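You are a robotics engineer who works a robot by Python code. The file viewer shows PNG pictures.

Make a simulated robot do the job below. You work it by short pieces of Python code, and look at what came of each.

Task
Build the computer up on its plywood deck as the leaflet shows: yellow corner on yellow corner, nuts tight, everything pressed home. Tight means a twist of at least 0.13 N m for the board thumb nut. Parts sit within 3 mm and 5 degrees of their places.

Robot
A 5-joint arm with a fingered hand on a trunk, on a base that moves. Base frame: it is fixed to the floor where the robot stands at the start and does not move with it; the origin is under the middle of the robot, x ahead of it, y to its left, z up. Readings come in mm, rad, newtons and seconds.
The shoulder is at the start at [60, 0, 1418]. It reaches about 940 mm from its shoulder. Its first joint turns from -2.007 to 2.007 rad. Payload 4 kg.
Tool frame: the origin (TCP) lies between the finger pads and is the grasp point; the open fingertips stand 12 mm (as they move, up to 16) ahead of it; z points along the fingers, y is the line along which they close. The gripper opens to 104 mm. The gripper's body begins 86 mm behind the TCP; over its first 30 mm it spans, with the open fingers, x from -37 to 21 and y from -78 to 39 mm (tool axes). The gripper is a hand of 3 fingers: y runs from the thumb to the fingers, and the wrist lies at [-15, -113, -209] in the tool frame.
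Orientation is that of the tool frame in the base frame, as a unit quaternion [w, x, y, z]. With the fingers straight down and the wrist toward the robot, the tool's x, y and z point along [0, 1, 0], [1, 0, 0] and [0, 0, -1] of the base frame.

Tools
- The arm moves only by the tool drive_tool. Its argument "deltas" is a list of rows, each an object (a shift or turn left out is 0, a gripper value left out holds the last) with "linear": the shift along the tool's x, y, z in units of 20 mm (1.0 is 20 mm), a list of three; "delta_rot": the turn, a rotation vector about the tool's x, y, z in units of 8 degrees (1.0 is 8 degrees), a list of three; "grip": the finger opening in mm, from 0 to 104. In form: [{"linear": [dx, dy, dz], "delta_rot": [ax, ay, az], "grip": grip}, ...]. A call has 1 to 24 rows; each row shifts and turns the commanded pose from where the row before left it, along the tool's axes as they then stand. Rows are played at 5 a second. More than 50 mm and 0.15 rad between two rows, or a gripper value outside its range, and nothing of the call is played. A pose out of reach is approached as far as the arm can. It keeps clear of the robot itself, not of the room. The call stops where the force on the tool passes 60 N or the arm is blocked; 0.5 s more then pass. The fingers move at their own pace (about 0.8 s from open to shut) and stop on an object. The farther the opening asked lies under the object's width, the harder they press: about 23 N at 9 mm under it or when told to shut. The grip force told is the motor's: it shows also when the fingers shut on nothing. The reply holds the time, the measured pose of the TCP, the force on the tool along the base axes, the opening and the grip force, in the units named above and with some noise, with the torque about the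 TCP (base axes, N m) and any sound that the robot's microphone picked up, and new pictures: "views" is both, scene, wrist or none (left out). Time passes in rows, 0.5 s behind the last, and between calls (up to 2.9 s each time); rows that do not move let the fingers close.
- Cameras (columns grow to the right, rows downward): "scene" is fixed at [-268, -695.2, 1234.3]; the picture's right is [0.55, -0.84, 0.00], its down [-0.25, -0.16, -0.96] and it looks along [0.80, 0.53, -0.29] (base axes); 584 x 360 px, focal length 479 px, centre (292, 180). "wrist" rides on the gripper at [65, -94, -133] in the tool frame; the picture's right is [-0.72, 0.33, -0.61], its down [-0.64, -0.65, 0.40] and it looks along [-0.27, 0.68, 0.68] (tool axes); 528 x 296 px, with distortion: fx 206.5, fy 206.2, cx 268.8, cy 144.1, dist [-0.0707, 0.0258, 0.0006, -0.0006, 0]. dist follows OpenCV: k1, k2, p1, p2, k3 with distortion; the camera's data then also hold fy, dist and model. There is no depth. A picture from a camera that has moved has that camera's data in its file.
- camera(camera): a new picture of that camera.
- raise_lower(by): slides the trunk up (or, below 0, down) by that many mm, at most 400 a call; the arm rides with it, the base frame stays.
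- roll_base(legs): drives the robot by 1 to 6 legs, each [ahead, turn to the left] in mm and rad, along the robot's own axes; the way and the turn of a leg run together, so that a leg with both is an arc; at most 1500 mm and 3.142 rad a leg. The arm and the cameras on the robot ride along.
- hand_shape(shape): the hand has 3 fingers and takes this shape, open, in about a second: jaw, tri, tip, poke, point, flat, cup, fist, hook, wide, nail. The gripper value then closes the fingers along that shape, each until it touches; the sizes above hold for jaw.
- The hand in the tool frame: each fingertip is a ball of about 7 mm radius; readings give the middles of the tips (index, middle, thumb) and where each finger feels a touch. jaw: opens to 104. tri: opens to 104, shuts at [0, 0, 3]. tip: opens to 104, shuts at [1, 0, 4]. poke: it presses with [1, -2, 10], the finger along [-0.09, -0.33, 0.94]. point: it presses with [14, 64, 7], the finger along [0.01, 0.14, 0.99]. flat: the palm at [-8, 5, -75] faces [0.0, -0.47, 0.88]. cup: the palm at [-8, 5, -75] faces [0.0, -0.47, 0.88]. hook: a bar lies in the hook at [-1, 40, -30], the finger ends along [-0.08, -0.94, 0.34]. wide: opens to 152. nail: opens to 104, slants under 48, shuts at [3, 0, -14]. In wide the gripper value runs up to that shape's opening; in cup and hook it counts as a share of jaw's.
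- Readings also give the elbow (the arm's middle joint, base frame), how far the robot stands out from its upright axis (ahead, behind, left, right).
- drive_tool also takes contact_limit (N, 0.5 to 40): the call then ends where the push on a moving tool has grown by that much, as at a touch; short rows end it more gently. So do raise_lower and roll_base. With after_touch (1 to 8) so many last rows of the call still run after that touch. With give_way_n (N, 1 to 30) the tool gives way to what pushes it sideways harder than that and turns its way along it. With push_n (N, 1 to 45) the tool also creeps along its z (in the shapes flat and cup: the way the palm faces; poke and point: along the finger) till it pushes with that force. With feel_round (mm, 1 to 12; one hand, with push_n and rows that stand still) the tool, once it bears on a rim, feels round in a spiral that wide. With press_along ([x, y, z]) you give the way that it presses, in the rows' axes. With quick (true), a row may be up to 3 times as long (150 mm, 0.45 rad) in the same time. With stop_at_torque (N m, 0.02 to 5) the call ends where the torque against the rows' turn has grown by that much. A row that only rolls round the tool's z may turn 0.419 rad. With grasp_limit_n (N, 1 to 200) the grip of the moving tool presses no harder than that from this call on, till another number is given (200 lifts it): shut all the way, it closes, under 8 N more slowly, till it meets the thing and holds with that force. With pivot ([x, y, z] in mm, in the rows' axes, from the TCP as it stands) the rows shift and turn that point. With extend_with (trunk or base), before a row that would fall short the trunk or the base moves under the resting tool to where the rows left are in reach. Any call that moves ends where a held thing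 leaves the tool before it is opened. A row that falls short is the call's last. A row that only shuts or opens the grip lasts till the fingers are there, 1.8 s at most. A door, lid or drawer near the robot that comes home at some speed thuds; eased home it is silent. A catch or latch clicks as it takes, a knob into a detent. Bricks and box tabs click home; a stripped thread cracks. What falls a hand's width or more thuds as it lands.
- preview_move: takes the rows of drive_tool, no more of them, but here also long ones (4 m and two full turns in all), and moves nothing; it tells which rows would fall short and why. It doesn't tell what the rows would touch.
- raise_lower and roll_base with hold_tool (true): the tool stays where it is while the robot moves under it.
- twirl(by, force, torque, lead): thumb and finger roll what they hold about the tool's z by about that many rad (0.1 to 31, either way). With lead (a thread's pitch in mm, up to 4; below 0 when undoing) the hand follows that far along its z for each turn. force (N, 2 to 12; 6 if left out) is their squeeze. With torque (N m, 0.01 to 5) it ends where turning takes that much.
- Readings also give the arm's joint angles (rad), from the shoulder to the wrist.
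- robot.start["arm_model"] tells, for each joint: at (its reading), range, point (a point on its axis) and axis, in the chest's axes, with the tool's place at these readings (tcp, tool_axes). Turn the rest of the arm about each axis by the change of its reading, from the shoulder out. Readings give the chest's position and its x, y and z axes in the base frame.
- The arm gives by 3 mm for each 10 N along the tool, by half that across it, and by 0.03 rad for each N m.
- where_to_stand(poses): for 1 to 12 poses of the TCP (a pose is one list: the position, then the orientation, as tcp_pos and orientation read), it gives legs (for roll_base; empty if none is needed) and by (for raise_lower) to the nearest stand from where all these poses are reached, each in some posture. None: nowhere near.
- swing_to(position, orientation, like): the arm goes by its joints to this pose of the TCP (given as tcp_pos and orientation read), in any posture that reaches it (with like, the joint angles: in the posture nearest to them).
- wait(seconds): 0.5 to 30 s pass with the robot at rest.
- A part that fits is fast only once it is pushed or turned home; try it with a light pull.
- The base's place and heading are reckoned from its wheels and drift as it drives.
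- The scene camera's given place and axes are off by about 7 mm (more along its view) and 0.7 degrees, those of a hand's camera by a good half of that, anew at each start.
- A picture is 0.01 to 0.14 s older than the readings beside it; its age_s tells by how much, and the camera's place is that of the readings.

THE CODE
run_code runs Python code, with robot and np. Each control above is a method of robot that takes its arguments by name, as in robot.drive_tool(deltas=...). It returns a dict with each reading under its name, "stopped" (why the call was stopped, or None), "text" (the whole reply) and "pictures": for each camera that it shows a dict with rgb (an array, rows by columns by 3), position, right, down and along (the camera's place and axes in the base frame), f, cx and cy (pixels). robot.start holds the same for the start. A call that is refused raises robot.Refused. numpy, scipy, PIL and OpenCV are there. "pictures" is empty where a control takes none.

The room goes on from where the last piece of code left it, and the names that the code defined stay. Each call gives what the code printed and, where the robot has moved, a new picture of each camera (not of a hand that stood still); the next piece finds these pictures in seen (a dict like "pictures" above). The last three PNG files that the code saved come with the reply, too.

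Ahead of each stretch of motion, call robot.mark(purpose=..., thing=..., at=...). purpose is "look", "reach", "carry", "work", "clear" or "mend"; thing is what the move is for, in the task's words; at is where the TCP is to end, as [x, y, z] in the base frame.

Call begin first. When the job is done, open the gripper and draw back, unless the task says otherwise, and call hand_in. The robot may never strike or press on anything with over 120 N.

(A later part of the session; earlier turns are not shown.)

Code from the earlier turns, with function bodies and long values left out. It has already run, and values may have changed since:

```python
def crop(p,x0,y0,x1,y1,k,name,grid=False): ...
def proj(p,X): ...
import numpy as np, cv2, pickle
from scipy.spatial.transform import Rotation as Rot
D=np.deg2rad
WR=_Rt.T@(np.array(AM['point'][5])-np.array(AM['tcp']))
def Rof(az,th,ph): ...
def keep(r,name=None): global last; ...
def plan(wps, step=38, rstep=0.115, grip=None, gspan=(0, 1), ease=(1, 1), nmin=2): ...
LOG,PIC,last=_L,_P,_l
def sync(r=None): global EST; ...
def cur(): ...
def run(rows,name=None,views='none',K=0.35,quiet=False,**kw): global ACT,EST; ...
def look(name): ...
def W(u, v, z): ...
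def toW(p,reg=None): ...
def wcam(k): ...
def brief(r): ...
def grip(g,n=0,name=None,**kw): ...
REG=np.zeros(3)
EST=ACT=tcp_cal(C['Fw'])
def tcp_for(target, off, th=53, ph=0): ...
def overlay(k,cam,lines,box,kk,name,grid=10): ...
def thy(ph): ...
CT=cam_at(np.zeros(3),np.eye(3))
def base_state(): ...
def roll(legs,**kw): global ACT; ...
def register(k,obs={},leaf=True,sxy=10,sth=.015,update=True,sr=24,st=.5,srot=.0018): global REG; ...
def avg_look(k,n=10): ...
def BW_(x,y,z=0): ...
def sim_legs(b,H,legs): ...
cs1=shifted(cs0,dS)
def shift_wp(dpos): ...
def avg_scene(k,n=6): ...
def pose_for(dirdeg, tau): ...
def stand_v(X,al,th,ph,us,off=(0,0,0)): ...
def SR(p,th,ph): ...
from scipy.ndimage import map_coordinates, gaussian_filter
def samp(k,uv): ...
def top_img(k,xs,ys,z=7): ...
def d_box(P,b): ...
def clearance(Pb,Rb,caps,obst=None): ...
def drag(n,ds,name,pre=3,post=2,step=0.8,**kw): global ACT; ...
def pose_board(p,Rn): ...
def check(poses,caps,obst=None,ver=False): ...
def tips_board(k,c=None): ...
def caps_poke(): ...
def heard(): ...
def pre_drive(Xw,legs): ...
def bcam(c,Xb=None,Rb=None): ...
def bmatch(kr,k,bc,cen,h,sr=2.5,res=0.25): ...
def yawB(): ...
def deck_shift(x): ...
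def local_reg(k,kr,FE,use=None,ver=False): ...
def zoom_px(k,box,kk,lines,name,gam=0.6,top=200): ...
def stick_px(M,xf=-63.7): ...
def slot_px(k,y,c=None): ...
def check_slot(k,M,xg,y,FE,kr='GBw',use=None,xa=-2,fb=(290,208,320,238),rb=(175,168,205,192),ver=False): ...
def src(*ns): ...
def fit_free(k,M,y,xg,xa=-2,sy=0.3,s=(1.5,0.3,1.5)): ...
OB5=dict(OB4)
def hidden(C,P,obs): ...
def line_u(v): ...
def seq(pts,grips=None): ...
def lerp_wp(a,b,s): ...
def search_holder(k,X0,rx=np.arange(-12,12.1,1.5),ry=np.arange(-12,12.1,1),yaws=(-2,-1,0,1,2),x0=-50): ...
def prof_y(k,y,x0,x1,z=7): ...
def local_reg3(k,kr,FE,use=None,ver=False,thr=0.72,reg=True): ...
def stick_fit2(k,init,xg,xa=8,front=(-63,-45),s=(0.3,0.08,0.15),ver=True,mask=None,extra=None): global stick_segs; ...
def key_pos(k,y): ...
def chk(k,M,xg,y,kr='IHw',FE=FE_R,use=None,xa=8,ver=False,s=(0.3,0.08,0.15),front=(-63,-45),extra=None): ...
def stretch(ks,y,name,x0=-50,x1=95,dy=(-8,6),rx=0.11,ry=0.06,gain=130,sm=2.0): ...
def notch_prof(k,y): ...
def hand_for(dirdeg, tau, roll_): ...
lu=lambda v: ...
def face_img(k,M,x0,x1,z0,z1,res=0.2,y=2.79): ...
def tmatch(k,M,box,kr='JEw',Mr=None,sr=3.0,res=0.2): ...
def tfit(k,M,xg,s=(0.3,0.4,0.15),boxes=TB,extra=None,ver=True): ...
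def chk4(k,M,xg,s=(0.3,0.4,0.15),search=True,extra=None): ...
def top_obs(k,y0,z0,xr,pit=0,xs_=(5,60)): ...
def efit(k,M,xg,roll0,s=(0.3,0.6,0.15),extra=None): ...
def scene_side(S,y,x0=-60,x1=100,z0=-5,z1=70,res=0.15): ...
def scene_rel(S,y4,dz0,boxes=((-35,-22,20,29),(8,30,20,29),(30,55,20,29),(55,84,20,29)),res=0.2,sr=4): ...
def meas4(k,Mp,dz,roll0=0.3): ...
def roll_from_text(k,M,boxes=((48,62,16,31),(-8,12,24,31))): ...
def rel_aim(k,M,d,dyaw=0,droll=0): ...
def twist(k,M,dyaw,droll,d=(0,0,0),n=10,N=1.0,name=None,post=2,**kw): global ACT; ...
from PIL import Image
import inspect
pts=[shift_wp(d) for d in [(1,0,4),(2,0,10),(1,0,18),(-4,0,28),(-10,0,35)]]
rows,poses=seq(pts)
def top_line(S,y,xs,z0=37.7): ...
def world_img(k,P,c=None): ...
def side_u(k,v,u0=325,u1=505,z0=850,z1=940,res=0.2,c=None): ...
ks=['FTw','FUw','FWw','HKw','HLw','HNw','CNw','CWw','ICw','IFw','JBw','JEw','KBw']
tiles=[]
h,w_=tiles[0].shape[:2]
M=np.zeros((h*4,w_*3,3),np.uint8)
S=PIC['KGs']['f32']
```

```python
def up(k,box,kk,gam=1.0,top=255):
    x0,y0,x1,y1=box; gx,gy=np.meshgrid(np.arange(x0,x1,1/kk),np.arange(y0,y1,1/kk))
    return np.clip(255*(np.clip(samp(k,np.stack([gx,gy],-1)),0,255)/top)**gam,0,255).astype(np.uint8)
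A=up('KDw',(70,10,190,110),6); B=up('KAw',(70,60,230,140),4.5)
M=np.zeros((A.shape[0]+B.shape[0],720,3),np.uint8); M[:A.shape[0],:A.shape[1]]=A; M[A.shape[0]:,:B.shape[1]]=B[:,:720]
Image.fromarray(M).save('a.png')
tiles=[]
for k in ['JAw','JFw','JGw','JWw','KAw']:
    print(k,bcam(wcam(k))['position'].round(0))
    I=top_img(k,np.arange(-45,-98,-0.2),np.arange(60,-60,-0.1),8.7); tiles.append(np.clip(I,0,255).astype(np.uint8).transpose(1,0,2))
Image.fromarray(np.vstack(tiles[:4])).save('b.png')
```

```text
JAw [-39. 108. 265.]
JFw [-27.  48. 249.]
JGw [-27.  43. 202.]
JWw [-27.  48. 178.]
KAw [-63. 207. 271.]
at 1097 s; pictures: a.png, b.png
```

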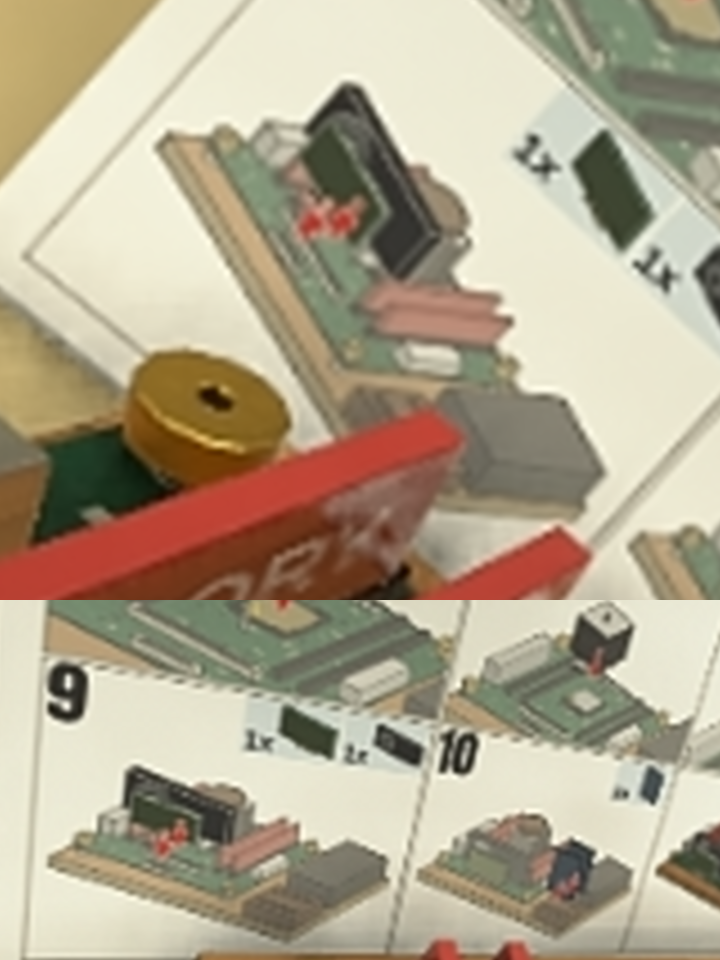

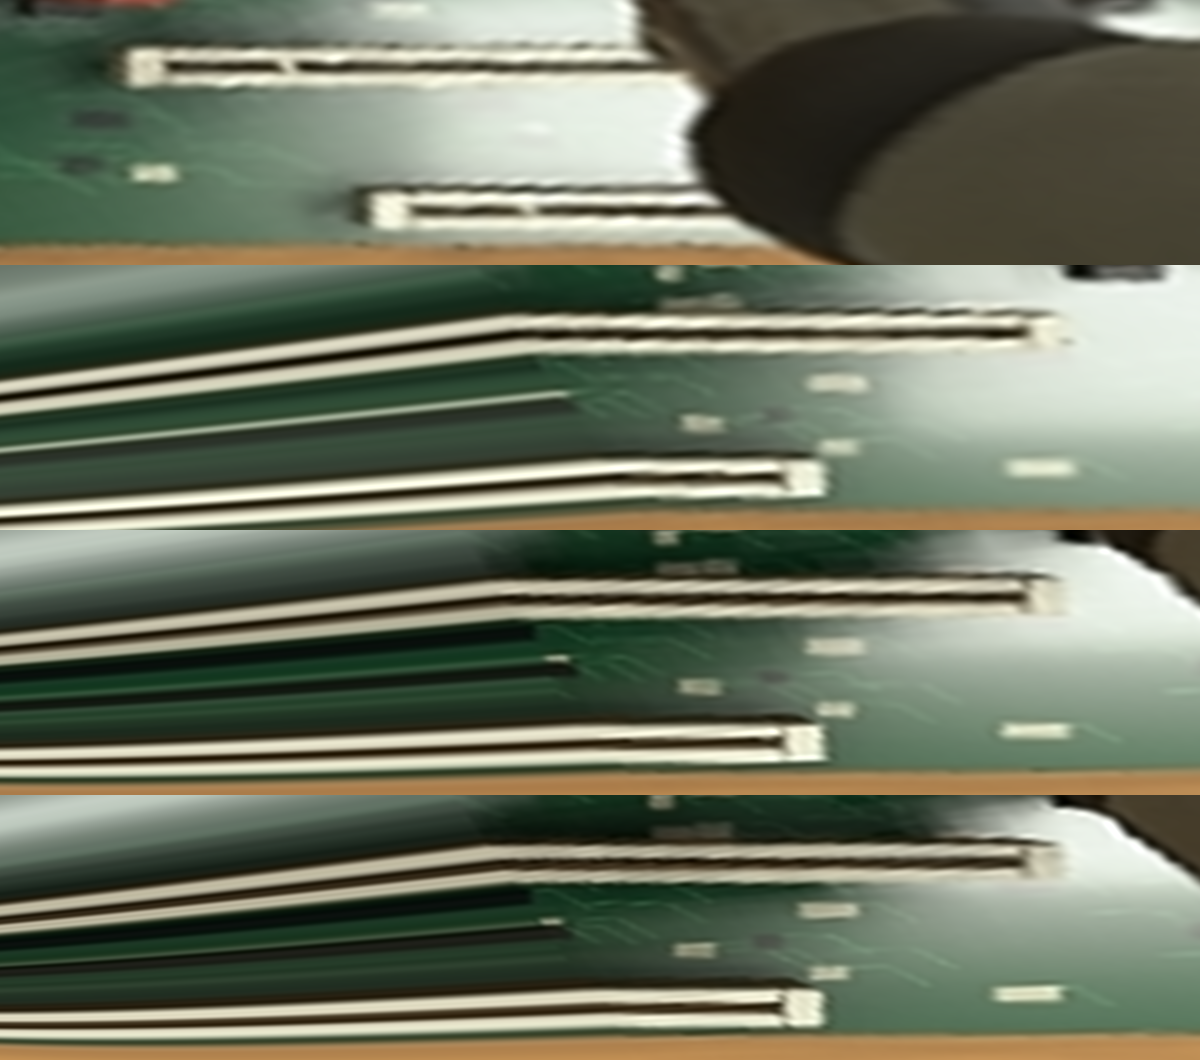

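```python
print(robot.start['arm_model']); print(WR, last['joint angles'])
for tau in (35,40,45,50):
    al,th,ph=pose_for(90,-tau); R_=Rof(D(al),D(th),D(ph))
    print(tau,'pick',np.round([al,th,ph],1),'cam',(R_@CT['position']).round(0),'wrist',(R_@WR).round(0), 'stand',np.round(stand_v((415,-352,905),al,th,ph,45),0),'| place',round(al-92.8,1),np.round(stand_v(BW_(-87.3,0,47),al-92.8,th,ph,12),0))
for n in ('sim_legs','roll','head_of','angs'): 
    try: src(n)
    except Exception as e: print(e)
# cards from above
register('KCw'); 
import io,contextlib
print(PIC['KBw'].keys())
```

```text
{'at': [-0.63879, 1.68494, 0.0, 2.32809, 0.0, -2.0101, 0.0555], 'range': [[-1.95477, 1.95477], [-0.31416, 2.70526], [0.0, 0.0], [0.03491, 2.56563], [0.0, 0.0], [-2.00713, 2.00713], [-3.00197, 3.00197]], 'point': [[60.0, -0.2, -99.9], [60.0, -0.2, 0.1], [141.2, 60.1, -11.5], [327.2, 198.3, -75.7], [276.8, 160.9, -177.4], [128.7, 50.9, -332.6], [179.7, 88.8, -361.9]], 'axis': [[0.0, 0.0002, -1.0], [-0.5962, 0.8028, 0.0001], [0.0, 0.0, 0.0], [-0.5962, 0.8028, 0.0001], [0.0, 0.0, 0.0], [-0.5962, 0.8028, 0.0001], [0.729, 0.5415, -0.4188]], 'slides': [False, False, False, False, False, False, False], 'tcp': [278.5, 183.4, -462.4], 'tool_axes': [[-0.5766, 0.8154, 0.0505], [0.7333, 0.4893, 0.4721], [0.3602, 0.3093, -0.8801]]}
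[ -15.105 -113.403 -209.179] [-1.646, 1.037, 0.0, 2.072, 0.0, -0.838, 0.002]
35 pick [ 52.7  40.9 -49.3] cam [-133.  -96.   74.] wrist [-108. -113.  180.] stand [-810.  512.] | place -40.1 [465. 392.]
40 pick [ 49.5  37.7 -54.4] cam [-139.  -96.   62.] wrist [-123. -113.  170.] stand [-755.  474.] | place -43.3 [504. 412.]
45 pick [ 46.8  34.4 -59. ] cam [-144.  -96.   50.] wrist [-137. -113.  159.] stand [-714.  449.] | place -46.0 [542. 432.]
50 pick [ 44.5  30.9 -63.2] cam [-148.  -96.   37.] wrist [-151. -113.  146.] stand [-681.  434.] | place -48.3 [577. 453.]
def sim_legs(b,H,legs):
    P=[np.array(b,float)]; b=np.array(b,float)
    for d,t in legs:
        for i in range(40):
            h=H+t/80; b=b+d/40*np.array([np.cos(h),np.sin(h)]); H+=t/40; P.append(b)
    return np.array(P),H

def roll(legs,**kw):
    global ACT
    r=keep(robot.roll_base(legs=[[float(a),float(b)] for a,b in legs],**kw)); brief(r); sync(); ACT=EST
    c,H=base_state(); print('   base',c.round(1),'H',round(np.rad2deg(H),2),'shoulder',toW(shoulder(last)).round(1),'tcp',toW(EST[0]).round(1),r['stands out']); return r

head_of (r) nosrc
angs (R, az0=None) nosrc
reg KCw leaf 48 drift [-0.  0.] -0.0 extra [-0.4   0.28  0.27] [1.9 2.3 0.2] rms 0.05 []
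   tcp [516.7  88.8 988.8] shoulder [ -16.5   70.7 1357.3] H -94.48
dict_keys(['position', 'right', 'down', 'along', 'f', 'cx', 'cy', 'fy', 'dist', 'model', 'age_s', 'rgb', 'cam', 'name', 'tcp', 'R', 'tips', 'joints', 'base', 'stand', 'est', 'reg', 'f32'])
at 1097 s; pictures: none, as the robot has not moved
```

```python
PIC['KBw']['reg']=REG.copy(); print(wcam('KBw')['position'])
def top_w(k,z,u0,u1,v0,v1,res=0.15,c=None):
    us=np.arange(u0,u1,res); vs=np.arange(v1,v0,-res); gu,gv=np.meshgrid(us,vs)
    I=np.clip(world_img(k,np.stack([gu,gv,0*gu+z],-1),c),0,255).astype(np.uint8).copy()
    for u in range(int(np.ceil(u0/10)*10),int(u1),10):
        for v in range(int(np.ceil(v0/10)*10),int(v1),10):
            cv2.drawMarker(I,(int((u-u0)/res),int((v1-v)/res)),(255,0,255),cv2.MARKER_CROSS,9 if (u%50==0 and v%50==0) else 4,1)
    return I
A=top_w('KBw',915,325,505,-375,-330); B=top_w('KBw',926,325,505,-320,-270)
A2=top_w('IFw',915,325,505,-375,-330); B2=top_w('IFw',926,325,505,-320,-270)
Image.fromarray(np.vstack([B,A,B2,A2])).save('a.png')
def scene_img(S,P):
    uv=proj(cs1,P.reshape(-1,3)); return np.stack([map_coordinates(S[...,i],[uv[:,1],uv[:,0]],order=3).reshape(P.shape[:-1]) for i in range(3)],-1)
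def scene_u(S,v,u0=325,u1=505,z0=850,z1=940,res=0.15):
    us=np.arange(u0,u1,res); zs=np.arange(z1,z0,-res); gu,gz=np.meshgrid(us,zs)
    I=np.clip(scene_img(S,np.stack([gu,0*gu+v,gz],-1)),0,255).astype(np.uint8).copy()
    for u in range(int(np.ceil(u0/10)*10),int(u1),10):
        for z in range(int(np.ceil(z0/10)*10),int(z1),10):
            cv2.drawMarker(I,(int((u-u0)/res),int((z1-z)/res)),(255,0,255),cv2.MARKER_CROSS,9 if (u%50==0 and z%50==0) else 4,1)
    return I
S=PIC['KGs']['f32']
Image.fromarray(np.vstack([scene_u(S,-355),scene_u(S,-302)])).save('b.png')
```

```text
[ 346.255 -263.386 1165.775]
at 1097 s; pictures: a.png, b.png
```

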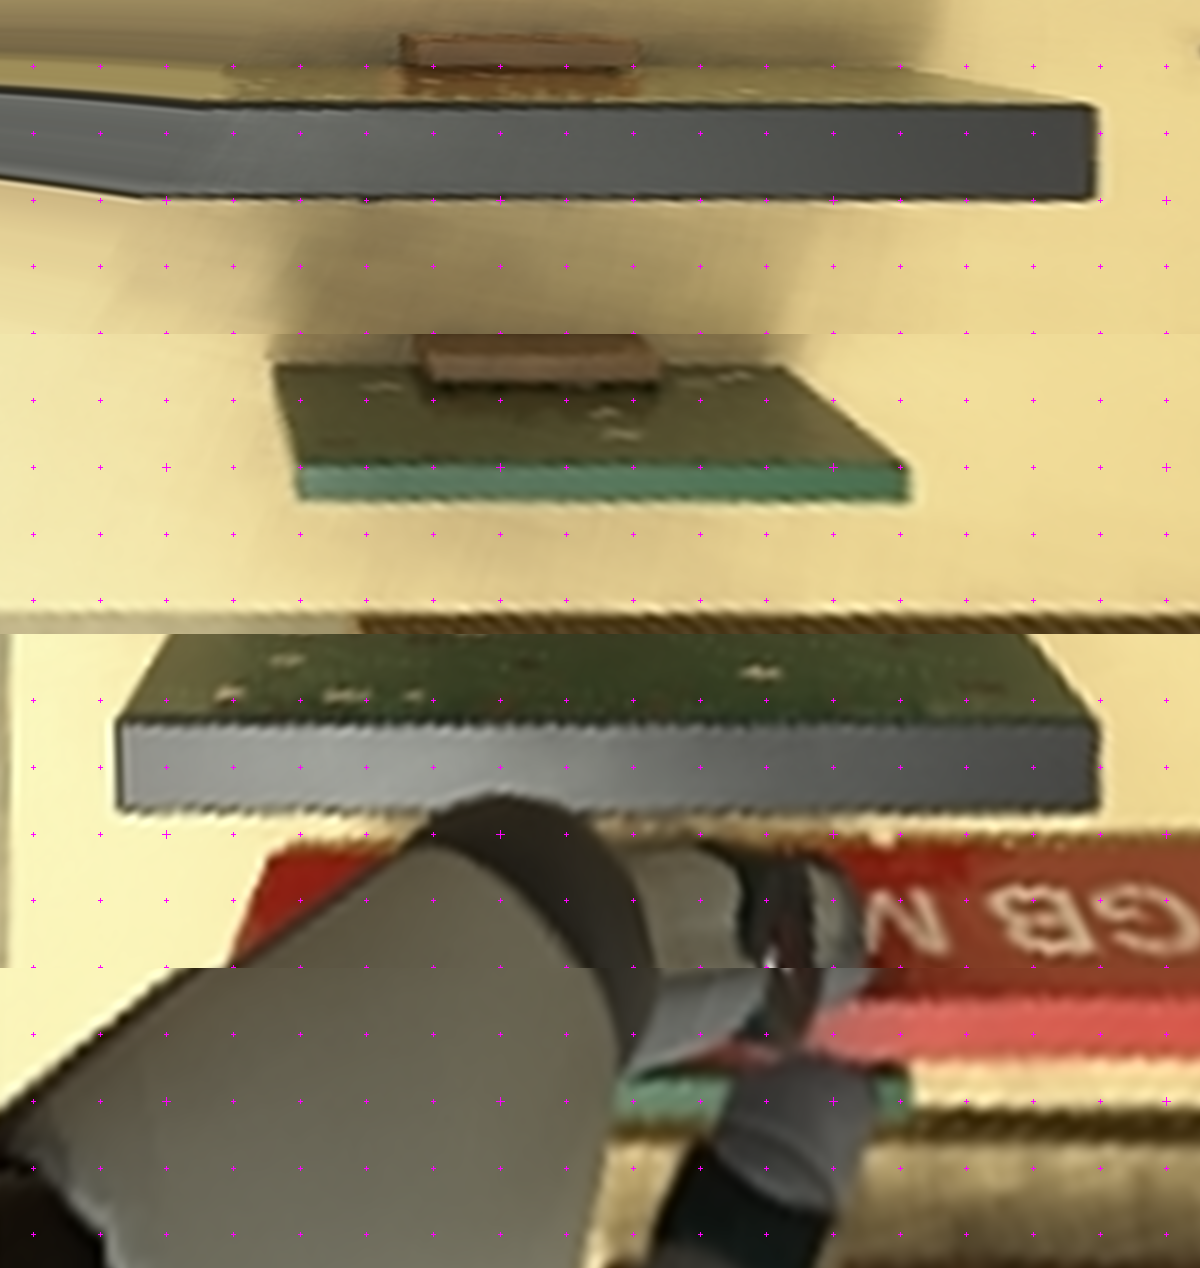

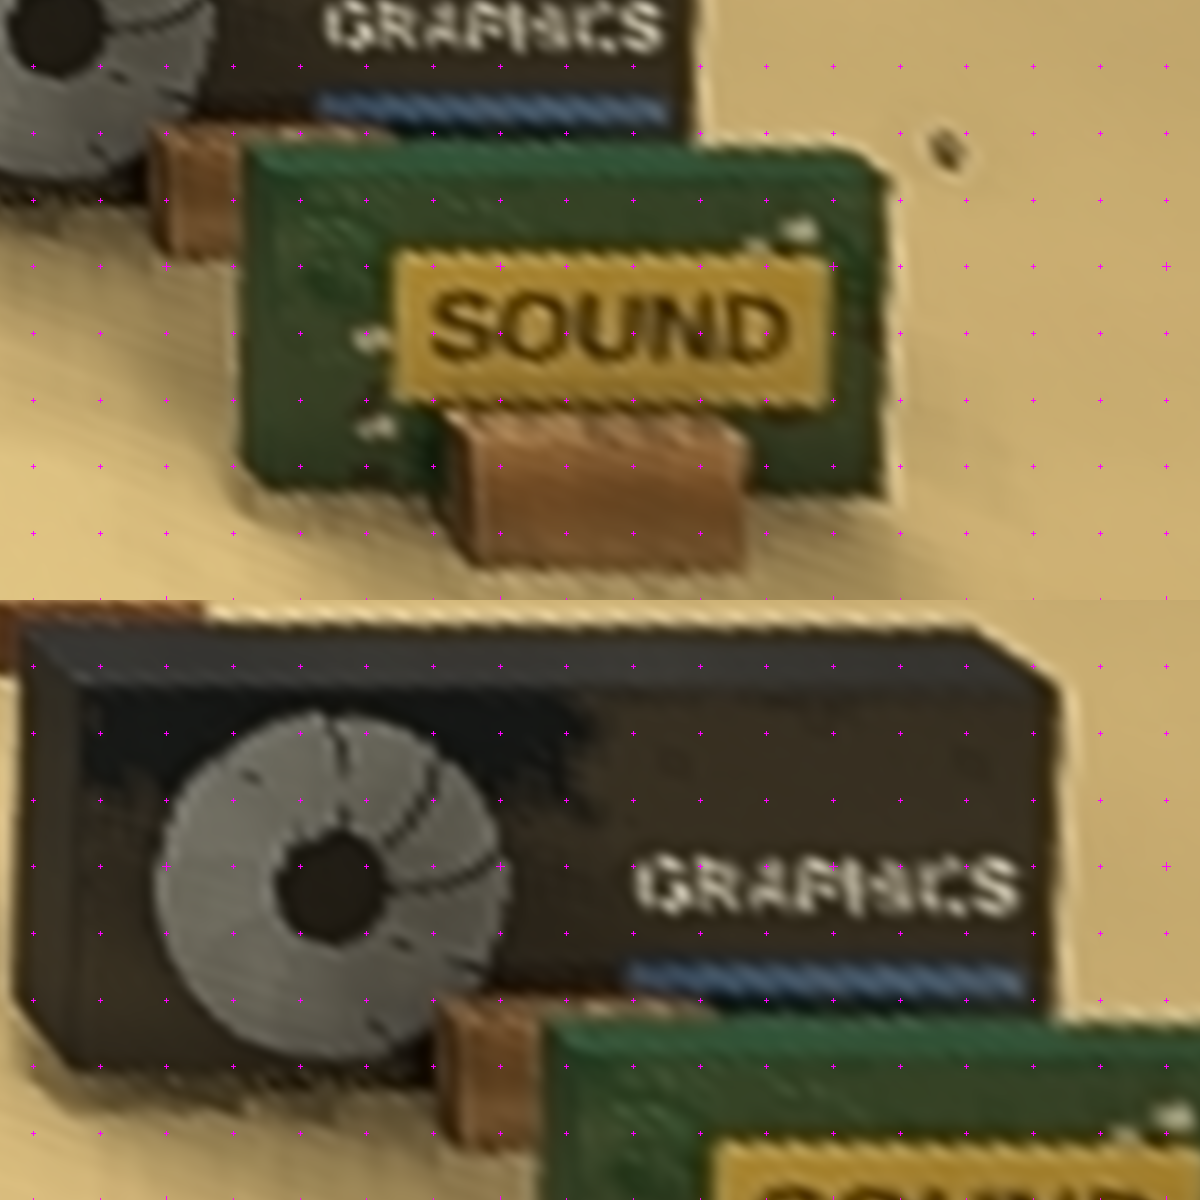

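```python
from scipy.optimize import fsolve
def end_legs(b,H,legs):
    P,H1=sim_legs(b,H,legs); return P[-1],H1
def legs_fwd(sh,Hd):
    b,H=base_state(); t=D(Hd)-H
    def f(x):
        e,H1=end_legs(b,H,[[x[0],0],[x[1],t]]); return e+60*np.array([np.cos(H1),np.sin(H1)])-np.array(sh)
    x=fsolve(f,[500,300]); return [[x[0],0],[x[1],t]]
al,th,ph=pose_for(90,-45); print(al,th,ph)
XS=np.array([416,-352.2,913.5])
sv,_=stand_v(XS+[0,0,-12],al,th,ph,45,off=(0,0,3.5)); print(sv)
legs=legs_fwd((45,sv),-58); print(legs)
P,_=sim_legs(*base_state(),legs); print('min dist to right leg',np.linalg.norm(P-[345,-340],axis=1).min())
Xh=XS+[-25,-5,105]
X0,b1,H1=pre_drive(Xh,legs); print(X0,b1,H1)
p,R,a=cur()
rows,poses=plan([(shift_wp((-8,-3,35))[0],39,-12),(W(*X0),th,ph)],step=25)
check(poses,caps_poke(),OB5); print(len(rows))
Pb,Rb=pose_board(*poses[-1]); print(Pb, Pb+Rb@CT['position'])
print(robot.preview_move(deltas=rows)['text'])
```

```text
46.824822330626894 34.37870696135272 -58.96407644679662
-712.1423683680213
[[np.float64(524.7028689944823), 0], [np.float64(281.3223535790675), np.float64(0.6366936867911588)]]
min dist to right leg 392.2917197343375
[ 472.945  150.367 1018.5  ] [  13.204 -661.257] -58.000000000000135
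clearance {'sink': (25.5, 0, 0), 'fan': (29.0, 7, 0), 'port': (116.7, 2, 11), 'leaf': (111.9, 3, 0), 'stick1': (85.8, 0, 11), 'stick2': (97.5, 1, 11), 'pwr': (69.7, 0, 0), 'psu': (88.1, 0, 0), 'stick3': (34.7, 0, 0)}
12
[ 25.378   6.336 123.9  ] [-147.756    1.856  173.53 ]
every row is in reach
fingertips at the last pose, as now bent (base frame): [[518.0, -46.0, 1014.0], [500.0, -25.0, 1058.0], [498.0, -19.0, 1043.0]]
at 1097 s; pictures: scene, wrist
```

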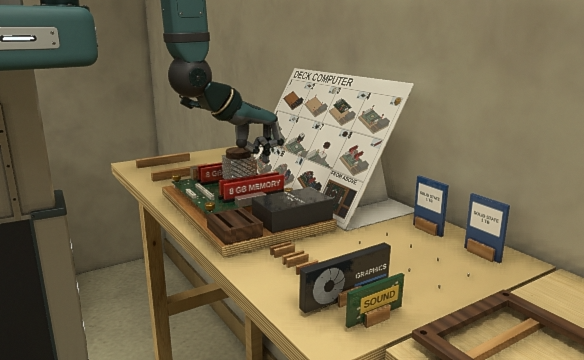

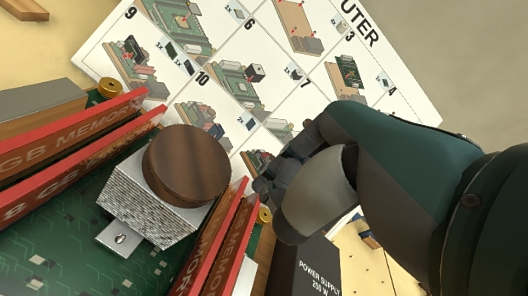

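```python
robot.mark(purpose='reach',thing='sound card',at=[float(x) for x in W(*(XS+[0,0,-10]))])
run(rows,'KH'); 
register('KHw'); ACT=EST
legs=legs_fwd((45,sv),-58); print(legs)
roll(legs)
print(last['stopped'])
r=keep(robot.hand_shape(shape='jaw')); brief(r); sync(); ACT=EST
look('KI'); avg_look('KIw',8); print(last['fingertips'])
```

```text
t 1100.4 az,th,ph [ 11.8  34.3 -58.6] F [-0.8 -0.2  0.5] M [ 0.012  0.049 -0.02 ] gap 0.0 gf 0.1 
   | stops so far: 3
   rows 12 est [ 473.   150.2 1018.3] meas-cmd [ 0.2 -0.6 -0.5] [ 0.26 -0.04 -0.17] tips [[2.9, -0.5, 2.7], [-9.2, -3.9, -47.5], [5.6, -3.7, -41.2]]
reg KHw leaf 18 drift [-0.6 -5.5] 0.43 extra [-0.19 -0.05  0.06] [-0.3  0.1 -2.5] rms 0.07 []
   tcp [ 473.8  152.  1018.3] shoulder [ -16.2   76.3 1357.3] H -94.91
[[np.float64(516.1366585716205), 0], [np.float64(296.2839523949273), np.float64(0.644136401235982)]]
t 1105.2 az,th,ph [ 48.5  34.3 -58.7] F [-0.3 -0.6 -0.5] M [ 0.022 -0.001 -0.04 ] gap 0.0 gf 0.0 
   | stops so far: 3
   base [  13.1 -658.9] H -57.88 shoulder [  44.8 -709.9 1357.8] tcp [ 390.4 -354.6 1017.5] [286.0, 286.0, 502.0, 326.0]
None
t 1106.2 az,th,ph [ 48.6  34.3 -58.8] F [-0.1 -0.3  0.6] M [-0.032 -0.003  0.   ] gap 95.2 gf 0.1 
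   | stops so far: 3
[[5.1, 53.4, 3.8], [-11.2, 53.0, 4.9], [-0.2, -56.0, 2.5]]
at 1106 s; pictures: scene, wrist
```

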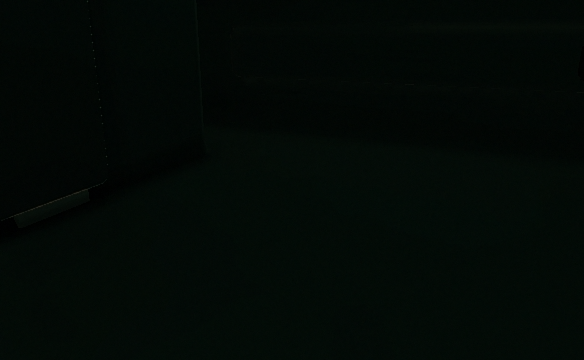

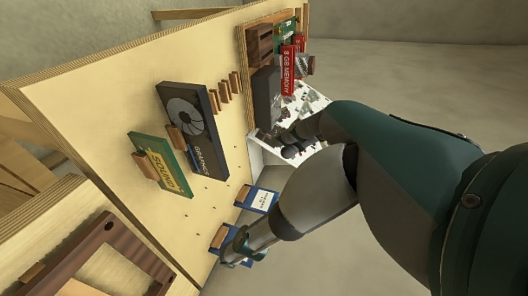

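```python
def box_edges(L,Tk,z0,z1,cam_o):
    """visible edges of a box (x along, y across, z up) seen from cam_o in the object's frame"""
    lo=np.array([-L/2,-Tk/2,z0]); hi=np.array([L/2,Tk/2,z1]); E={}
    vis={(a,s):(cam_o[a]>hi[a] if s else cam_o[a]<lo[a]) for a in range(3) for s in (0,1)}
    for ax in range(3):
        o=[a for a in range(3) if a!=ax]
        for s0 in (0,1):
            for s1 in (0,1):
                if vis[(o[0],s0)] or vis[(o[1],s1)]:
                    A=np.zeros(3); A[o[0]]=(lo,hi)[s0][o[0]]; A[o[1]]=(lo,hi)[s1][o[1]]; B=A.copy(); A[ax]=lo[ax]; B[ax]=hi[ax]
                    E['xyz'[o[0]]+'-+'[s0]+'xyz'[o[1]]+'-+'[s1]]=(A,B,not(vis[(o[0],s0)] and vis[(o[1],s1)]))
    return E
def box_lines(c,X,Rm,dims):
    E=box_edges(*dims,Rm.T@(c['position']-X)); return [proj(c,X+np.linspace(a,b,8)@Rm.T) for a,b,s in E.values()]
SND=[92.5,5.6,-47.0,0]; GFX=[147,14.2,-59,0]
XG=np.array([416,-292.6,926.])
c=wcam('KIw'); print(c['position'])
L=box_lines(c,XS,np.eye(3),SND)+box_lines(c,XG,np.eye(3),GFX)
zoom_px('KIw',(115,70,245,210),6,L,'a.png',gam=0.8,top=255);
```

```text
[ 249.017 -455.153 1066.8  ]
at 1106 s; pictures: a.png
```

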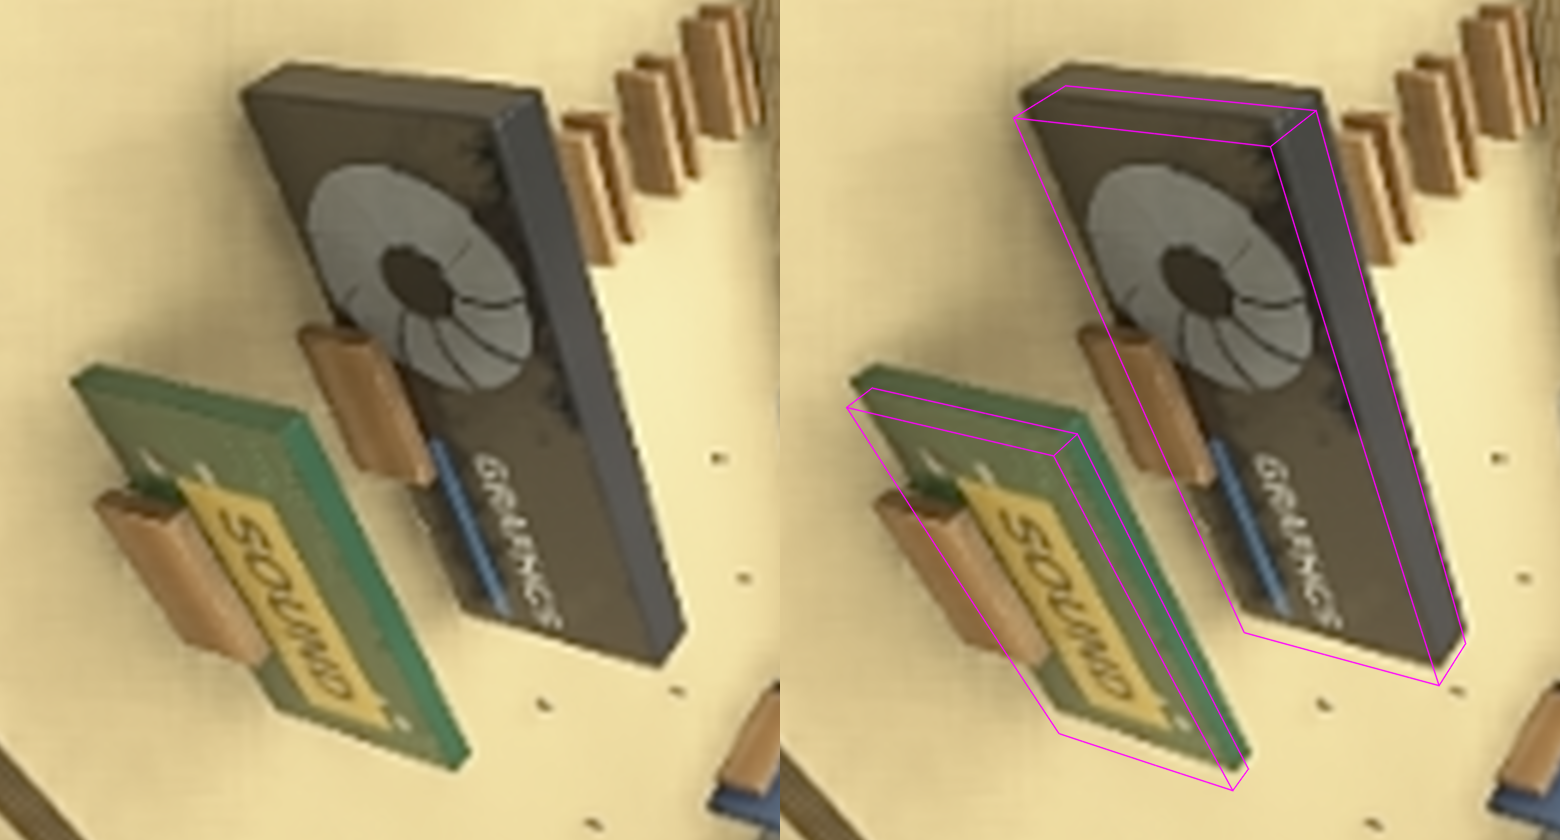

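```python
from scipy.optimize import least_squares
def find_edges(k,c,X,Rm,E,sr=2.0,step=3.0,rng={},skip=(),minG=4,img=None):
    obs=[]
    for n,(A,B,sil) in E.items():
        if n in skip: continue
        Ln=np.linalg.norm(B-A); uv2=proj(c,X+np.array([A,B])@Rm.T); Lp=np.linalg.norm(uv2[1]-uv2[0])
        m=max(1,int(Lp/step)); 
        for s in (np.arange(m)+0.5)/m:
            if min(s,1-s)*Lp<1.8: continue
            if n in rng and not any(a<=s<=b for a,b in rng[n]): continue
            P=A+(B-A)*s; q=proj(c,X+np.array([P,P+(B-A)/Ln*0.5])@Rm.T); t=(q[1]-q[0])/np.linalg.norm(q[1]-q[0]); nn=np.array([-t[1],t[0]])
            if not(3<q[0][0]<c['cx']*2-14 and 3<q[0][1]<(292 if img is None else 356)): continue
            ds=np.arange(-sr-1,sr+1.01,0.1); G=q[0]+ds[:,None,None]*nn+np.linspace(-1.2,1.2,5)[None,:,None]*t
            I=(samp(k,G) if img is None else np.stack([map_coordinates(img[...,i],[G[...,1],G[...,0]],order=3) for i in range(3)],-1)).mean(1)
            g=np.linalg.norm(np.gradient(gaussian_filter(I,(3,0),mode='nearest'),axis=0),axis=1)*10
            pk=[i for i in range(1,len(ds)-1) if g[i]>=g[i-1] and g[i]>g[i+1] and abs(ds[i])<=sr and g[i]>minG]
            if not pk: continue
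            i=max(pk,key=lambda i:g[i]) if sil else max(pk,key=lambda i:g[i]**0.3*np.exp(-ds[i]**2/(2*(sr*0.5)**2)))
            d=ds[i]+0.1*0.5*(g[i-1]-g[i+1])/(g[i-1]-2*g[i]+g[i+1]-1e-9)
            obs.append((n,s,q[0]+d*nn,nn,g[i]))
    return obs
def edge_res(c,X,Rm,E,obs):
    P=np.array([E[n][0]+(E[n][1]-E[n][0])*s for n,s,q,nn,g in obs]); uv=proj(c,X+P@Rm.T)
    return np.array([(uv[i]-o[2])@o[3] for i,o in enumerate(obs)])
def Rv(r): return Rot.from_rotvec(np.deg2rad(r)).as_matrix()
def box_fit(k,c,X,Rm,dims,sig=(9,9,9,3,3,3),dsig=(0,0,0),srs=(3,1.6,1.2),ver=True,**kw):
    """x: shift along the object's axes, turn about them (deg), change of L, thickness, height"""
    x=np.zeros(9); sg=np.maximum(np.r_[sig,dsig],1e-4); cam0=Rm.T@(c['position']-X)
    def st(x): return X+Rm@x[:3],Rm@Rv(x[3:6]),[dims[0]+x[6],dims[1]+x[7],dims[2]-x[8],dims[3]]
    for sr in srs:
        X1,R1,d1=st(x); obs=find_edges(k,c,X1,R1,box_edges(*d1,cam0),sr,**kw)
        def f(x):
            X1,R1,d1=st(x); return np.r_[edge_res(c,X1,R1,box_edges(*d1,cam0),obs),0.25*x/sg]
        s=least_squares(f,x,loss='cauchy',f_scale=0.3 if sr<2 else 0.8,x_scale=np.minimum(sg,1)); x=s.x
    r=s.fun[:-9]; X1,R1,d1=st(x)
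    if ver:
        print('fit',x.round(2),'n',len(r),'mad',np.median(np.abs(r)).round(2),{n:(round(float(np.median([r[i] for i,o in enumerate(obs) if o[0]==n])),2),sum(o[0]==n for o in obs)) for n in sorted(set(o[0] for o in obs))})
    return X1,R1,d1
c=wcam('KIw')
RH={'y-z-':[(0,0.2),(0.85,1)]}
s1=box_fit('KIw',c,XS+[-4,2,0],np.eye(3),SND,sig=(9,9,0.7,0.3,0.3,2),dsig=(2,0.5,2),rng=RH)
g1=box_fit('KIw',c,XG+[-4,2,0],np.eye(3),GFX,sig=(9,9,0.7,0.3,0.3,2),dsig=(2,0.5,2),rng={'y-z-':[(0,0.3),(0.75,1)]})
for s_ in (s1,g1): print(s_[0].round(1),Rot.from_matrix(s_[1]).as_rotvec(degrees=True).round(2),np.round(s_[2],1))
zoom_px('KIw',(115,70,245,210),6,box_lines(c,*s1)+box_lines(c,*g1),'a.png',gam=0.8,top=255);
cb=wcam('KBw')
s0=box_fit('KBw',cb,XS,np.eye(3),SND,sig=(9,9,0.7,0.3,0.3,2),dsig=(2,0.5,2),rng={'y+z-':[(0,0.2),(0.85,1)]}); print(s0[0].round(1),Rot.from_matrix(s0[1]).as_rotvec(degrees=True).round(2),np.round(s0[2],1))
```

```text
fit [ 0.92  0.56 -0.02  1.    0.06 -0.24 -1.6   0.75  1.01] n 69 mad 0.09 {'x+y-': (0.03, 8), 'x+z+': (-0.68, 1), 'x-y+': (0.01, 9), 'x-y-': (-0.03, 9), 'y+z+': (0.03, 18), 'y-z+': (-0.06, 19), 'y-z-': (-0.01, 5)}
fit [ 0.02  0.46 -0.08  1.77 -0.93 -0.99 -0.84 -0.41  2.09] n 109 mad 0.13 {'x+y-': (-0.06, 9), 'x+z+': (0.22, 2), 'x-y+': (-0.27, 11), 'x-y-': (0.1, 12), 'x-z+': (0.3, 1), 'x-z-': (-0.09, 1), 'y+z+': (0.05, 29), 'y-z+': (-0.06, 29), 'y-z-': (-0.03, 15)}
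[ 412.9 -349.6  913.5] [ 1.    0.06 -0.24] [ 90.9   6.4 -48.    0. ]
[ 412.  -290.1  925.9] [ 1.77 -0.93 -0.99] [146.2  13.8 -61.1   0. ]
fit [-0.19 -0.84  0.02  1.45 -0.12 -0.08 -0.1  -0.2   3.11] n 70 mad 0.07 {'x+y+': (0.02, 4), 'x+z+': (0.04, 1), 'x-y+': (-0.25, 4), 'x-y-': (0.97, 4), 'x-z+': (0.39, 1), 'x-z-': (-0.2, 1), 'y+z+': (0.01, 24), 'y+z-': (0.03, 7), 'y-z+': (-0.01, 24)}
[ 415.8 -353.   913.5] [ 1.45 -0.12 -0.08] [ 92.4   5.4 -50.1   0. ]
at 1106 s; pictures: a.png
```

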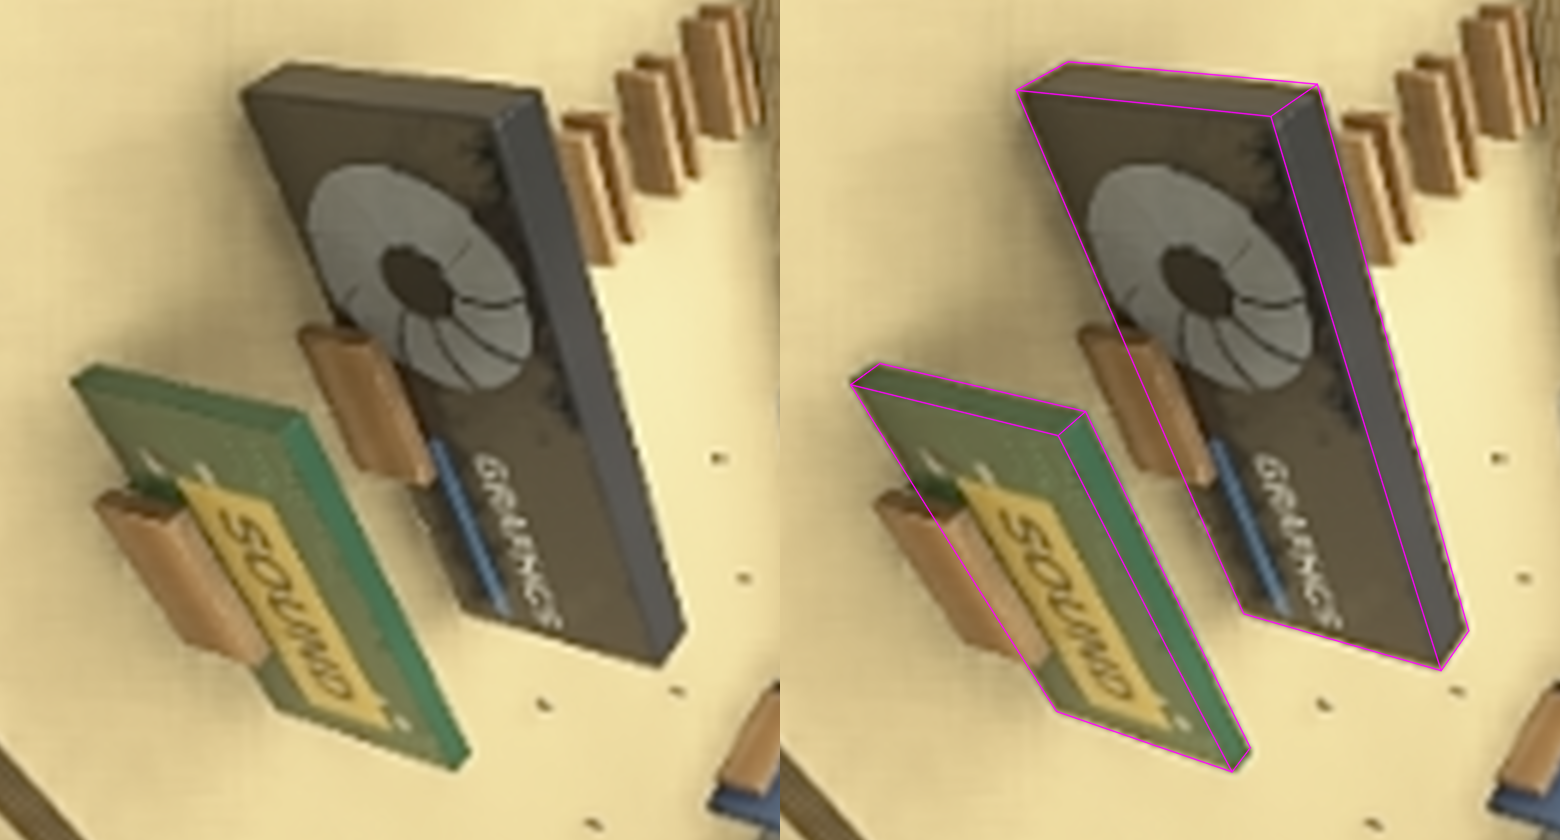

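```python
def caps_jaw(g=0):
    o=g/2
    out=[]
    for x0,x1 in ((6,8),(-11,-10)):
        out+=[((x0,7.2+o,4),(x0,12.5+o,-7),7.5),((x0,12.5+o,-7),(x0,25+0.8*o,-29),8.5),((x0,25+0.8*o,-29),(x1,37,-68),9.5)]
    return out+[((0,-8-o,3),(0,-13-o,-7),7.5),((0,-13-o,-7),(0,-22-0.7*o,-35),10),((0,-22-0.7*o,-40),(-2,-24-0.2*o,-80),18),
      ((-18,28,-72),(12,28,-72),13),((-22,20,-95),(-22,-60,-110),16),((6,20,-95),(6,-60,-110),16),((-8,-50,-120),(-15,-113,-209),42),((65,-94,-133),(65,-94,-140),22)]
def checkw(poses,caps,obst):
    m={}
    for i,(p,Rn) in enumerate(poses):
        Pw=toW(p); ex_=np.array([toW(p+e)-Pw for e in np.eye(3)]).T
        for k_,v in clearance(Pw,ex_@Rn,caps,obst).items():
            if k_ not in m or v[0]<m[k_][0]: m[k_]=(v[0],v[1],i)
    print('clearance',m)
OFFJ=np.array([0,-0.5,3.0])
def grasp_wp(X,dirdeg,off=OFFJ,ph0=-59):
    """TCP, theta, phi that put the tool point off at X with a level closing axis of that heading"""
    def f(x):
        p=tcp_for(W(*X),off,x[0],x[1]); Rn=SR(p,x[0],x[1]); y=toW(p+Rn[:,1])-toW(p)
        return [np.rad2deg(np.arctan2(y[1],y[0]))-dirdeg,np.rad2deg(y[2])]
    x=fsolve(f,[thy(ph0),ph0],epsfcn=1e-5); return (tcp_for(W(*X),off,x[0],x[1]),x[0],x[1])
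XSg=s1[0]+[0,0.2,-13]
wg=grasp_wp(XSg,89.7); print(toW(wg[0]),wg[1:])
OBG={'gfx':lambda P:d_box(P,(339,485,-297.5,-283,860,926)),'hold':lambda P:d_box(P,(392,436,-360,-339,859,880)),'table':lambda P:d_box(P,(300,770,-370,700,800,859.3))}
checkw([(wg[0],SR(*wg))],caps_jaw(22),OBG)
wh=grasp_wp(XSg+[0,0,36],89.7)
rows,poses=plan([wh],step=22,grip=22,gspan=(0,0.6)); checkw(poses[-2:],caps_jaw(22),OBG); print([r_.get('grip') for r_ in rows])
run(rows,'KJ',grasp_limit_n=200); avg_look('KJw',8)
c=wcam('KJw')
s2=box_fit('KJw',c,s1[0],s1[1],[91.5,6,-48,0],sig=(9,9,0.7,0.5,0.3,2),dsig=(1,0.5,1),rng=RH); print(s2[0].round(1),Rot.from_matrix(s2[1]).as_rotvec(degrees=True).round(2),np.round(s2[2],1))
zoom_px('KJw',(140,70,290,230),5,box_lines(c,*s2),'a.png',gam=0.8,top=255);
```

```text
[ 410.848 -348.934  902.647] (np.float64(35.15080501983306), np.float64(-57.96670637318323))
clearance {'gfx': (7.1, 2, 0), 'hold': (10.2, 0, 0), 'table': (28.8, 0, 0)}
clearance {'gfx': (22.2, 1, 1), 'hold': (44.8, 0, 1), 'table': (64.8, 0, 1)}
[74.86666666666667, 54.53333333333333, 34.199999999999996, 22.0, 22.0, 22.0]
t 1108.0 az,th,ph [ 47.2  34.9 -57.8] F [ 0.4  0.5 -0.3] M [ 0.003 -0.032 -0.01 ] gap 22.8 gf 0.1 
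   | stops so far: 3
   rows 6 est [ 410.7 -349.1  938.6] meas-cmd [-0.5 -0.5 -0.2] [0.25 0.   0.08] tips [[6.7, 19.0, 4.7], [-11.0, 18.2, 3.1], [0.0, -19.2, 3.1]]
fit [ 0.4   0.53 -0.06 -0.13  0.   -0.4  -0.7   0.45  0.95] n 87 mad 0.14 {'x+y-': (0.0, 11), 'x+z+': (0.11, 1), 'x-y+': (-0.1, 14), 'x-y-': (0.12, 15), 'y+z+': (0.17, 20), 'y-z+': (-0.21, 20), 'y-z-': (0.01, 6)}
[ 413.3 -349.1  913.4] [ 0.88  0.07 -0.65] [ 90.8   6.4 -48.9   0. ]
at 1108 s; pictures: scene, wrist, a.png
```

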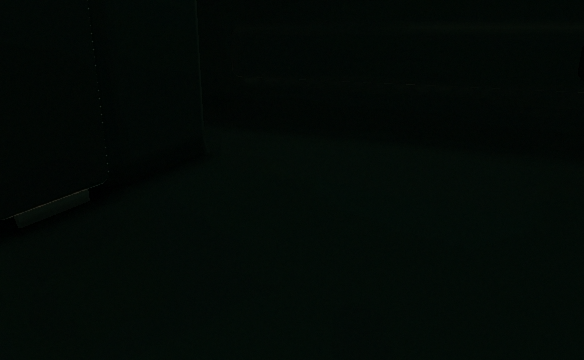

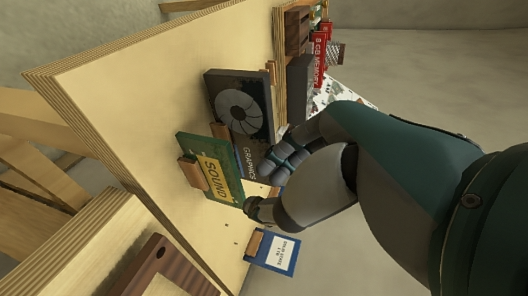

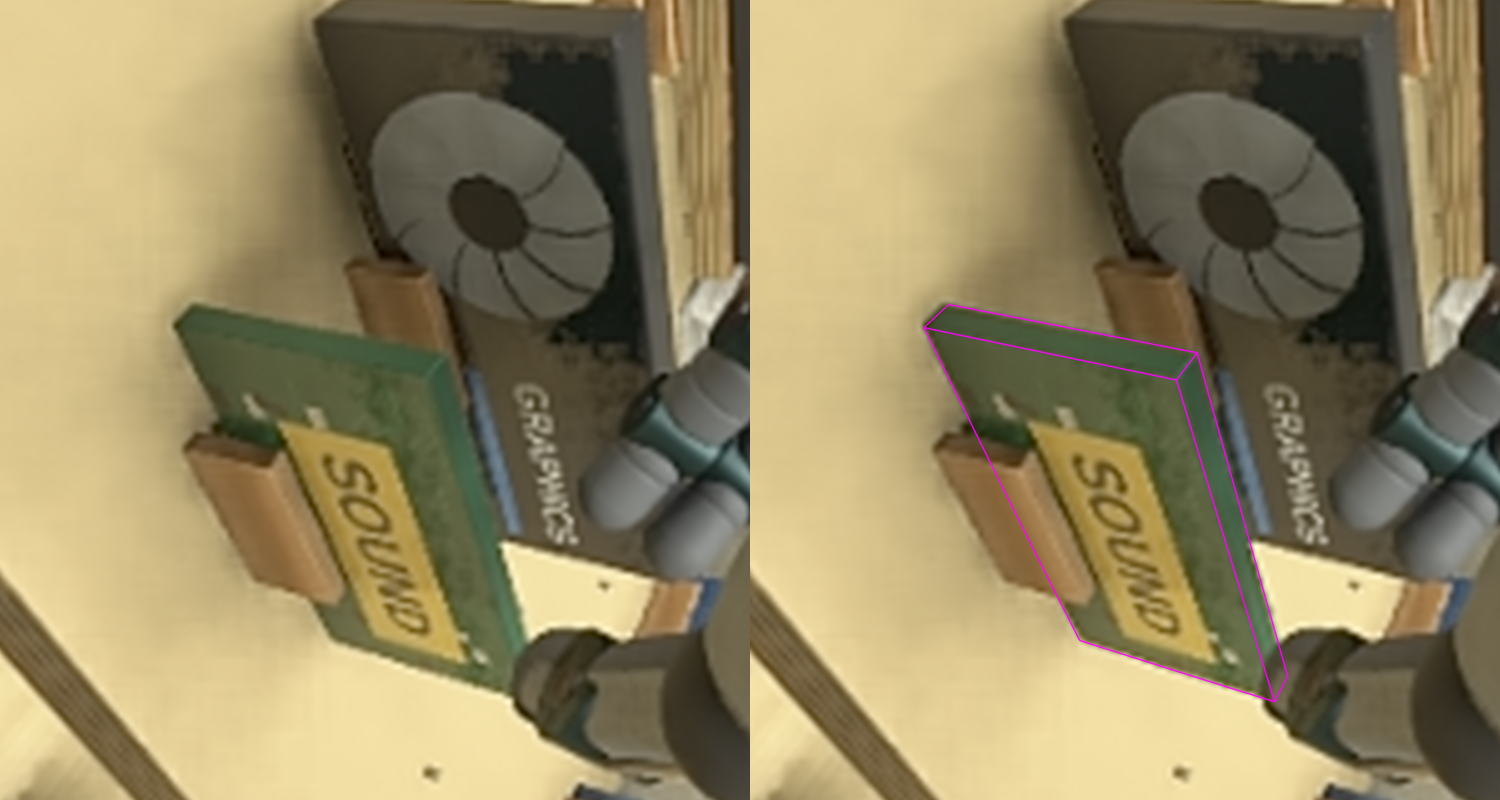

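```python
XSg=s2[0]+[0,0.2,-13.5]
wg=grasp_wp(XSg,89.5)
rows,poses=plan([wg],step=12,grip=14,gspan=(0.2,1)); checkw(poses,caps_jaw(18),OBG)
rows=list(rows)+[dict(linear=[0,0,0])]
run(rows,None)
r=grip(0,2,'KK',grasp_limit_n=12); print(last['fingertips'],last['touch'],last['finger_gap'],last['grip_force'])
avg_look('KKw',8); c=wcam('KKw')
s3=box_fit('KKw',c,s2[0],s2[1],[91,6.3,-48.5,0],sig=(9,9,0.7,3,1,3),dsig=(0.3,0.2,0.3),rng={'y-z-':[(0,0.2),(0.85,1)],'y-z+':[(0,0.35)],'y+z+':[(0,0.3)],'x+y-':[(0,0.5)]}); print(s3[0].round(1),Rot.from_matrix(s3[1]).as_rotvec(degrees=True).round(2),np.round(s3[2],1))
zoom_px('KKw',(170,80,320,240),5,box_lines(c,*s3),'a.png',gam=0.8,top=255);
```

```text
clearance {'gfx': (7.4, 2, 4), 'hold': (9.0, 0, 4), 'table': (28.3, 0, 4)}
t 1109.6 az,th,ph [ 47.2  35.6 -57.9] F [-0.1 -0.2 -0.3] M [ 0.049 -0.012 -0.03 ] gap 14.3 gf 0.1 
   | stops so far: 3
   rows 6 est [ 411.4 -348.6  902.4] meas-cmd [ 0.4 -0.6  0.8] [-0.18 -0.01  0.23] tips [[5.0, 14.8, 3.8], [-10.4, 13.9, 3.3], [-0.1, -15.0, 2.9]]
t 1111.2 az,th,ph [ 47.2  35.6 -57.9] F [0.1 0.4 1.1] M [-0.001 -0.022  0.   ] gap 2.3 gf 12.2 
   | mean force: [0.19, 0.09, 0.57]
   | touch: [[5.8, 2.4, 4.3], [-10.1, 2.4, 4.1], [-0.5, -4.1, 2.4]]
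   | stops so far: 3
   rows 3 est [ 411.4 -348.7  902.1] meas-cmd [ 0.1 -0.1 -0.8] [-0.19 -0.04  0.25] tips [[5.3, 7.4, 4.8], [-10.2, 6.4, 3.8], [0.1, -8.6, 2.4]]
[[5.3, 7.4, 4.8], [-10.2, 6.4, 3.8], [0.1, -8.6, 2.4]] [[5.8, 2.4, 4.3], [-10.1, 2.4, 4.1], [-0.5, -4.1, 2.4]] 2.3 12.2
fit [ 0.32  1.62 -0.7  -0.9  -0.64 -1.68  0.01  0.01 -0.11] n 57 mad 0.16 {'x+y-': (-0.04, 6), 'x+z+': (0.77, 1), 'x-y+': (-0.01, 17), 'x-y-': (-0.02, 16), 'y+z+': (-0.47, 4), 'y-z+': (-0.01, 7), 'y-z-': (0.03, 6)}
[ 413.7 -347.5  912.8] [-0.03 -0.55 -2.33] [ 91.    6.3 -48.4   0. ]
at 1111 s; pictures: scene, wrist, a.png
```

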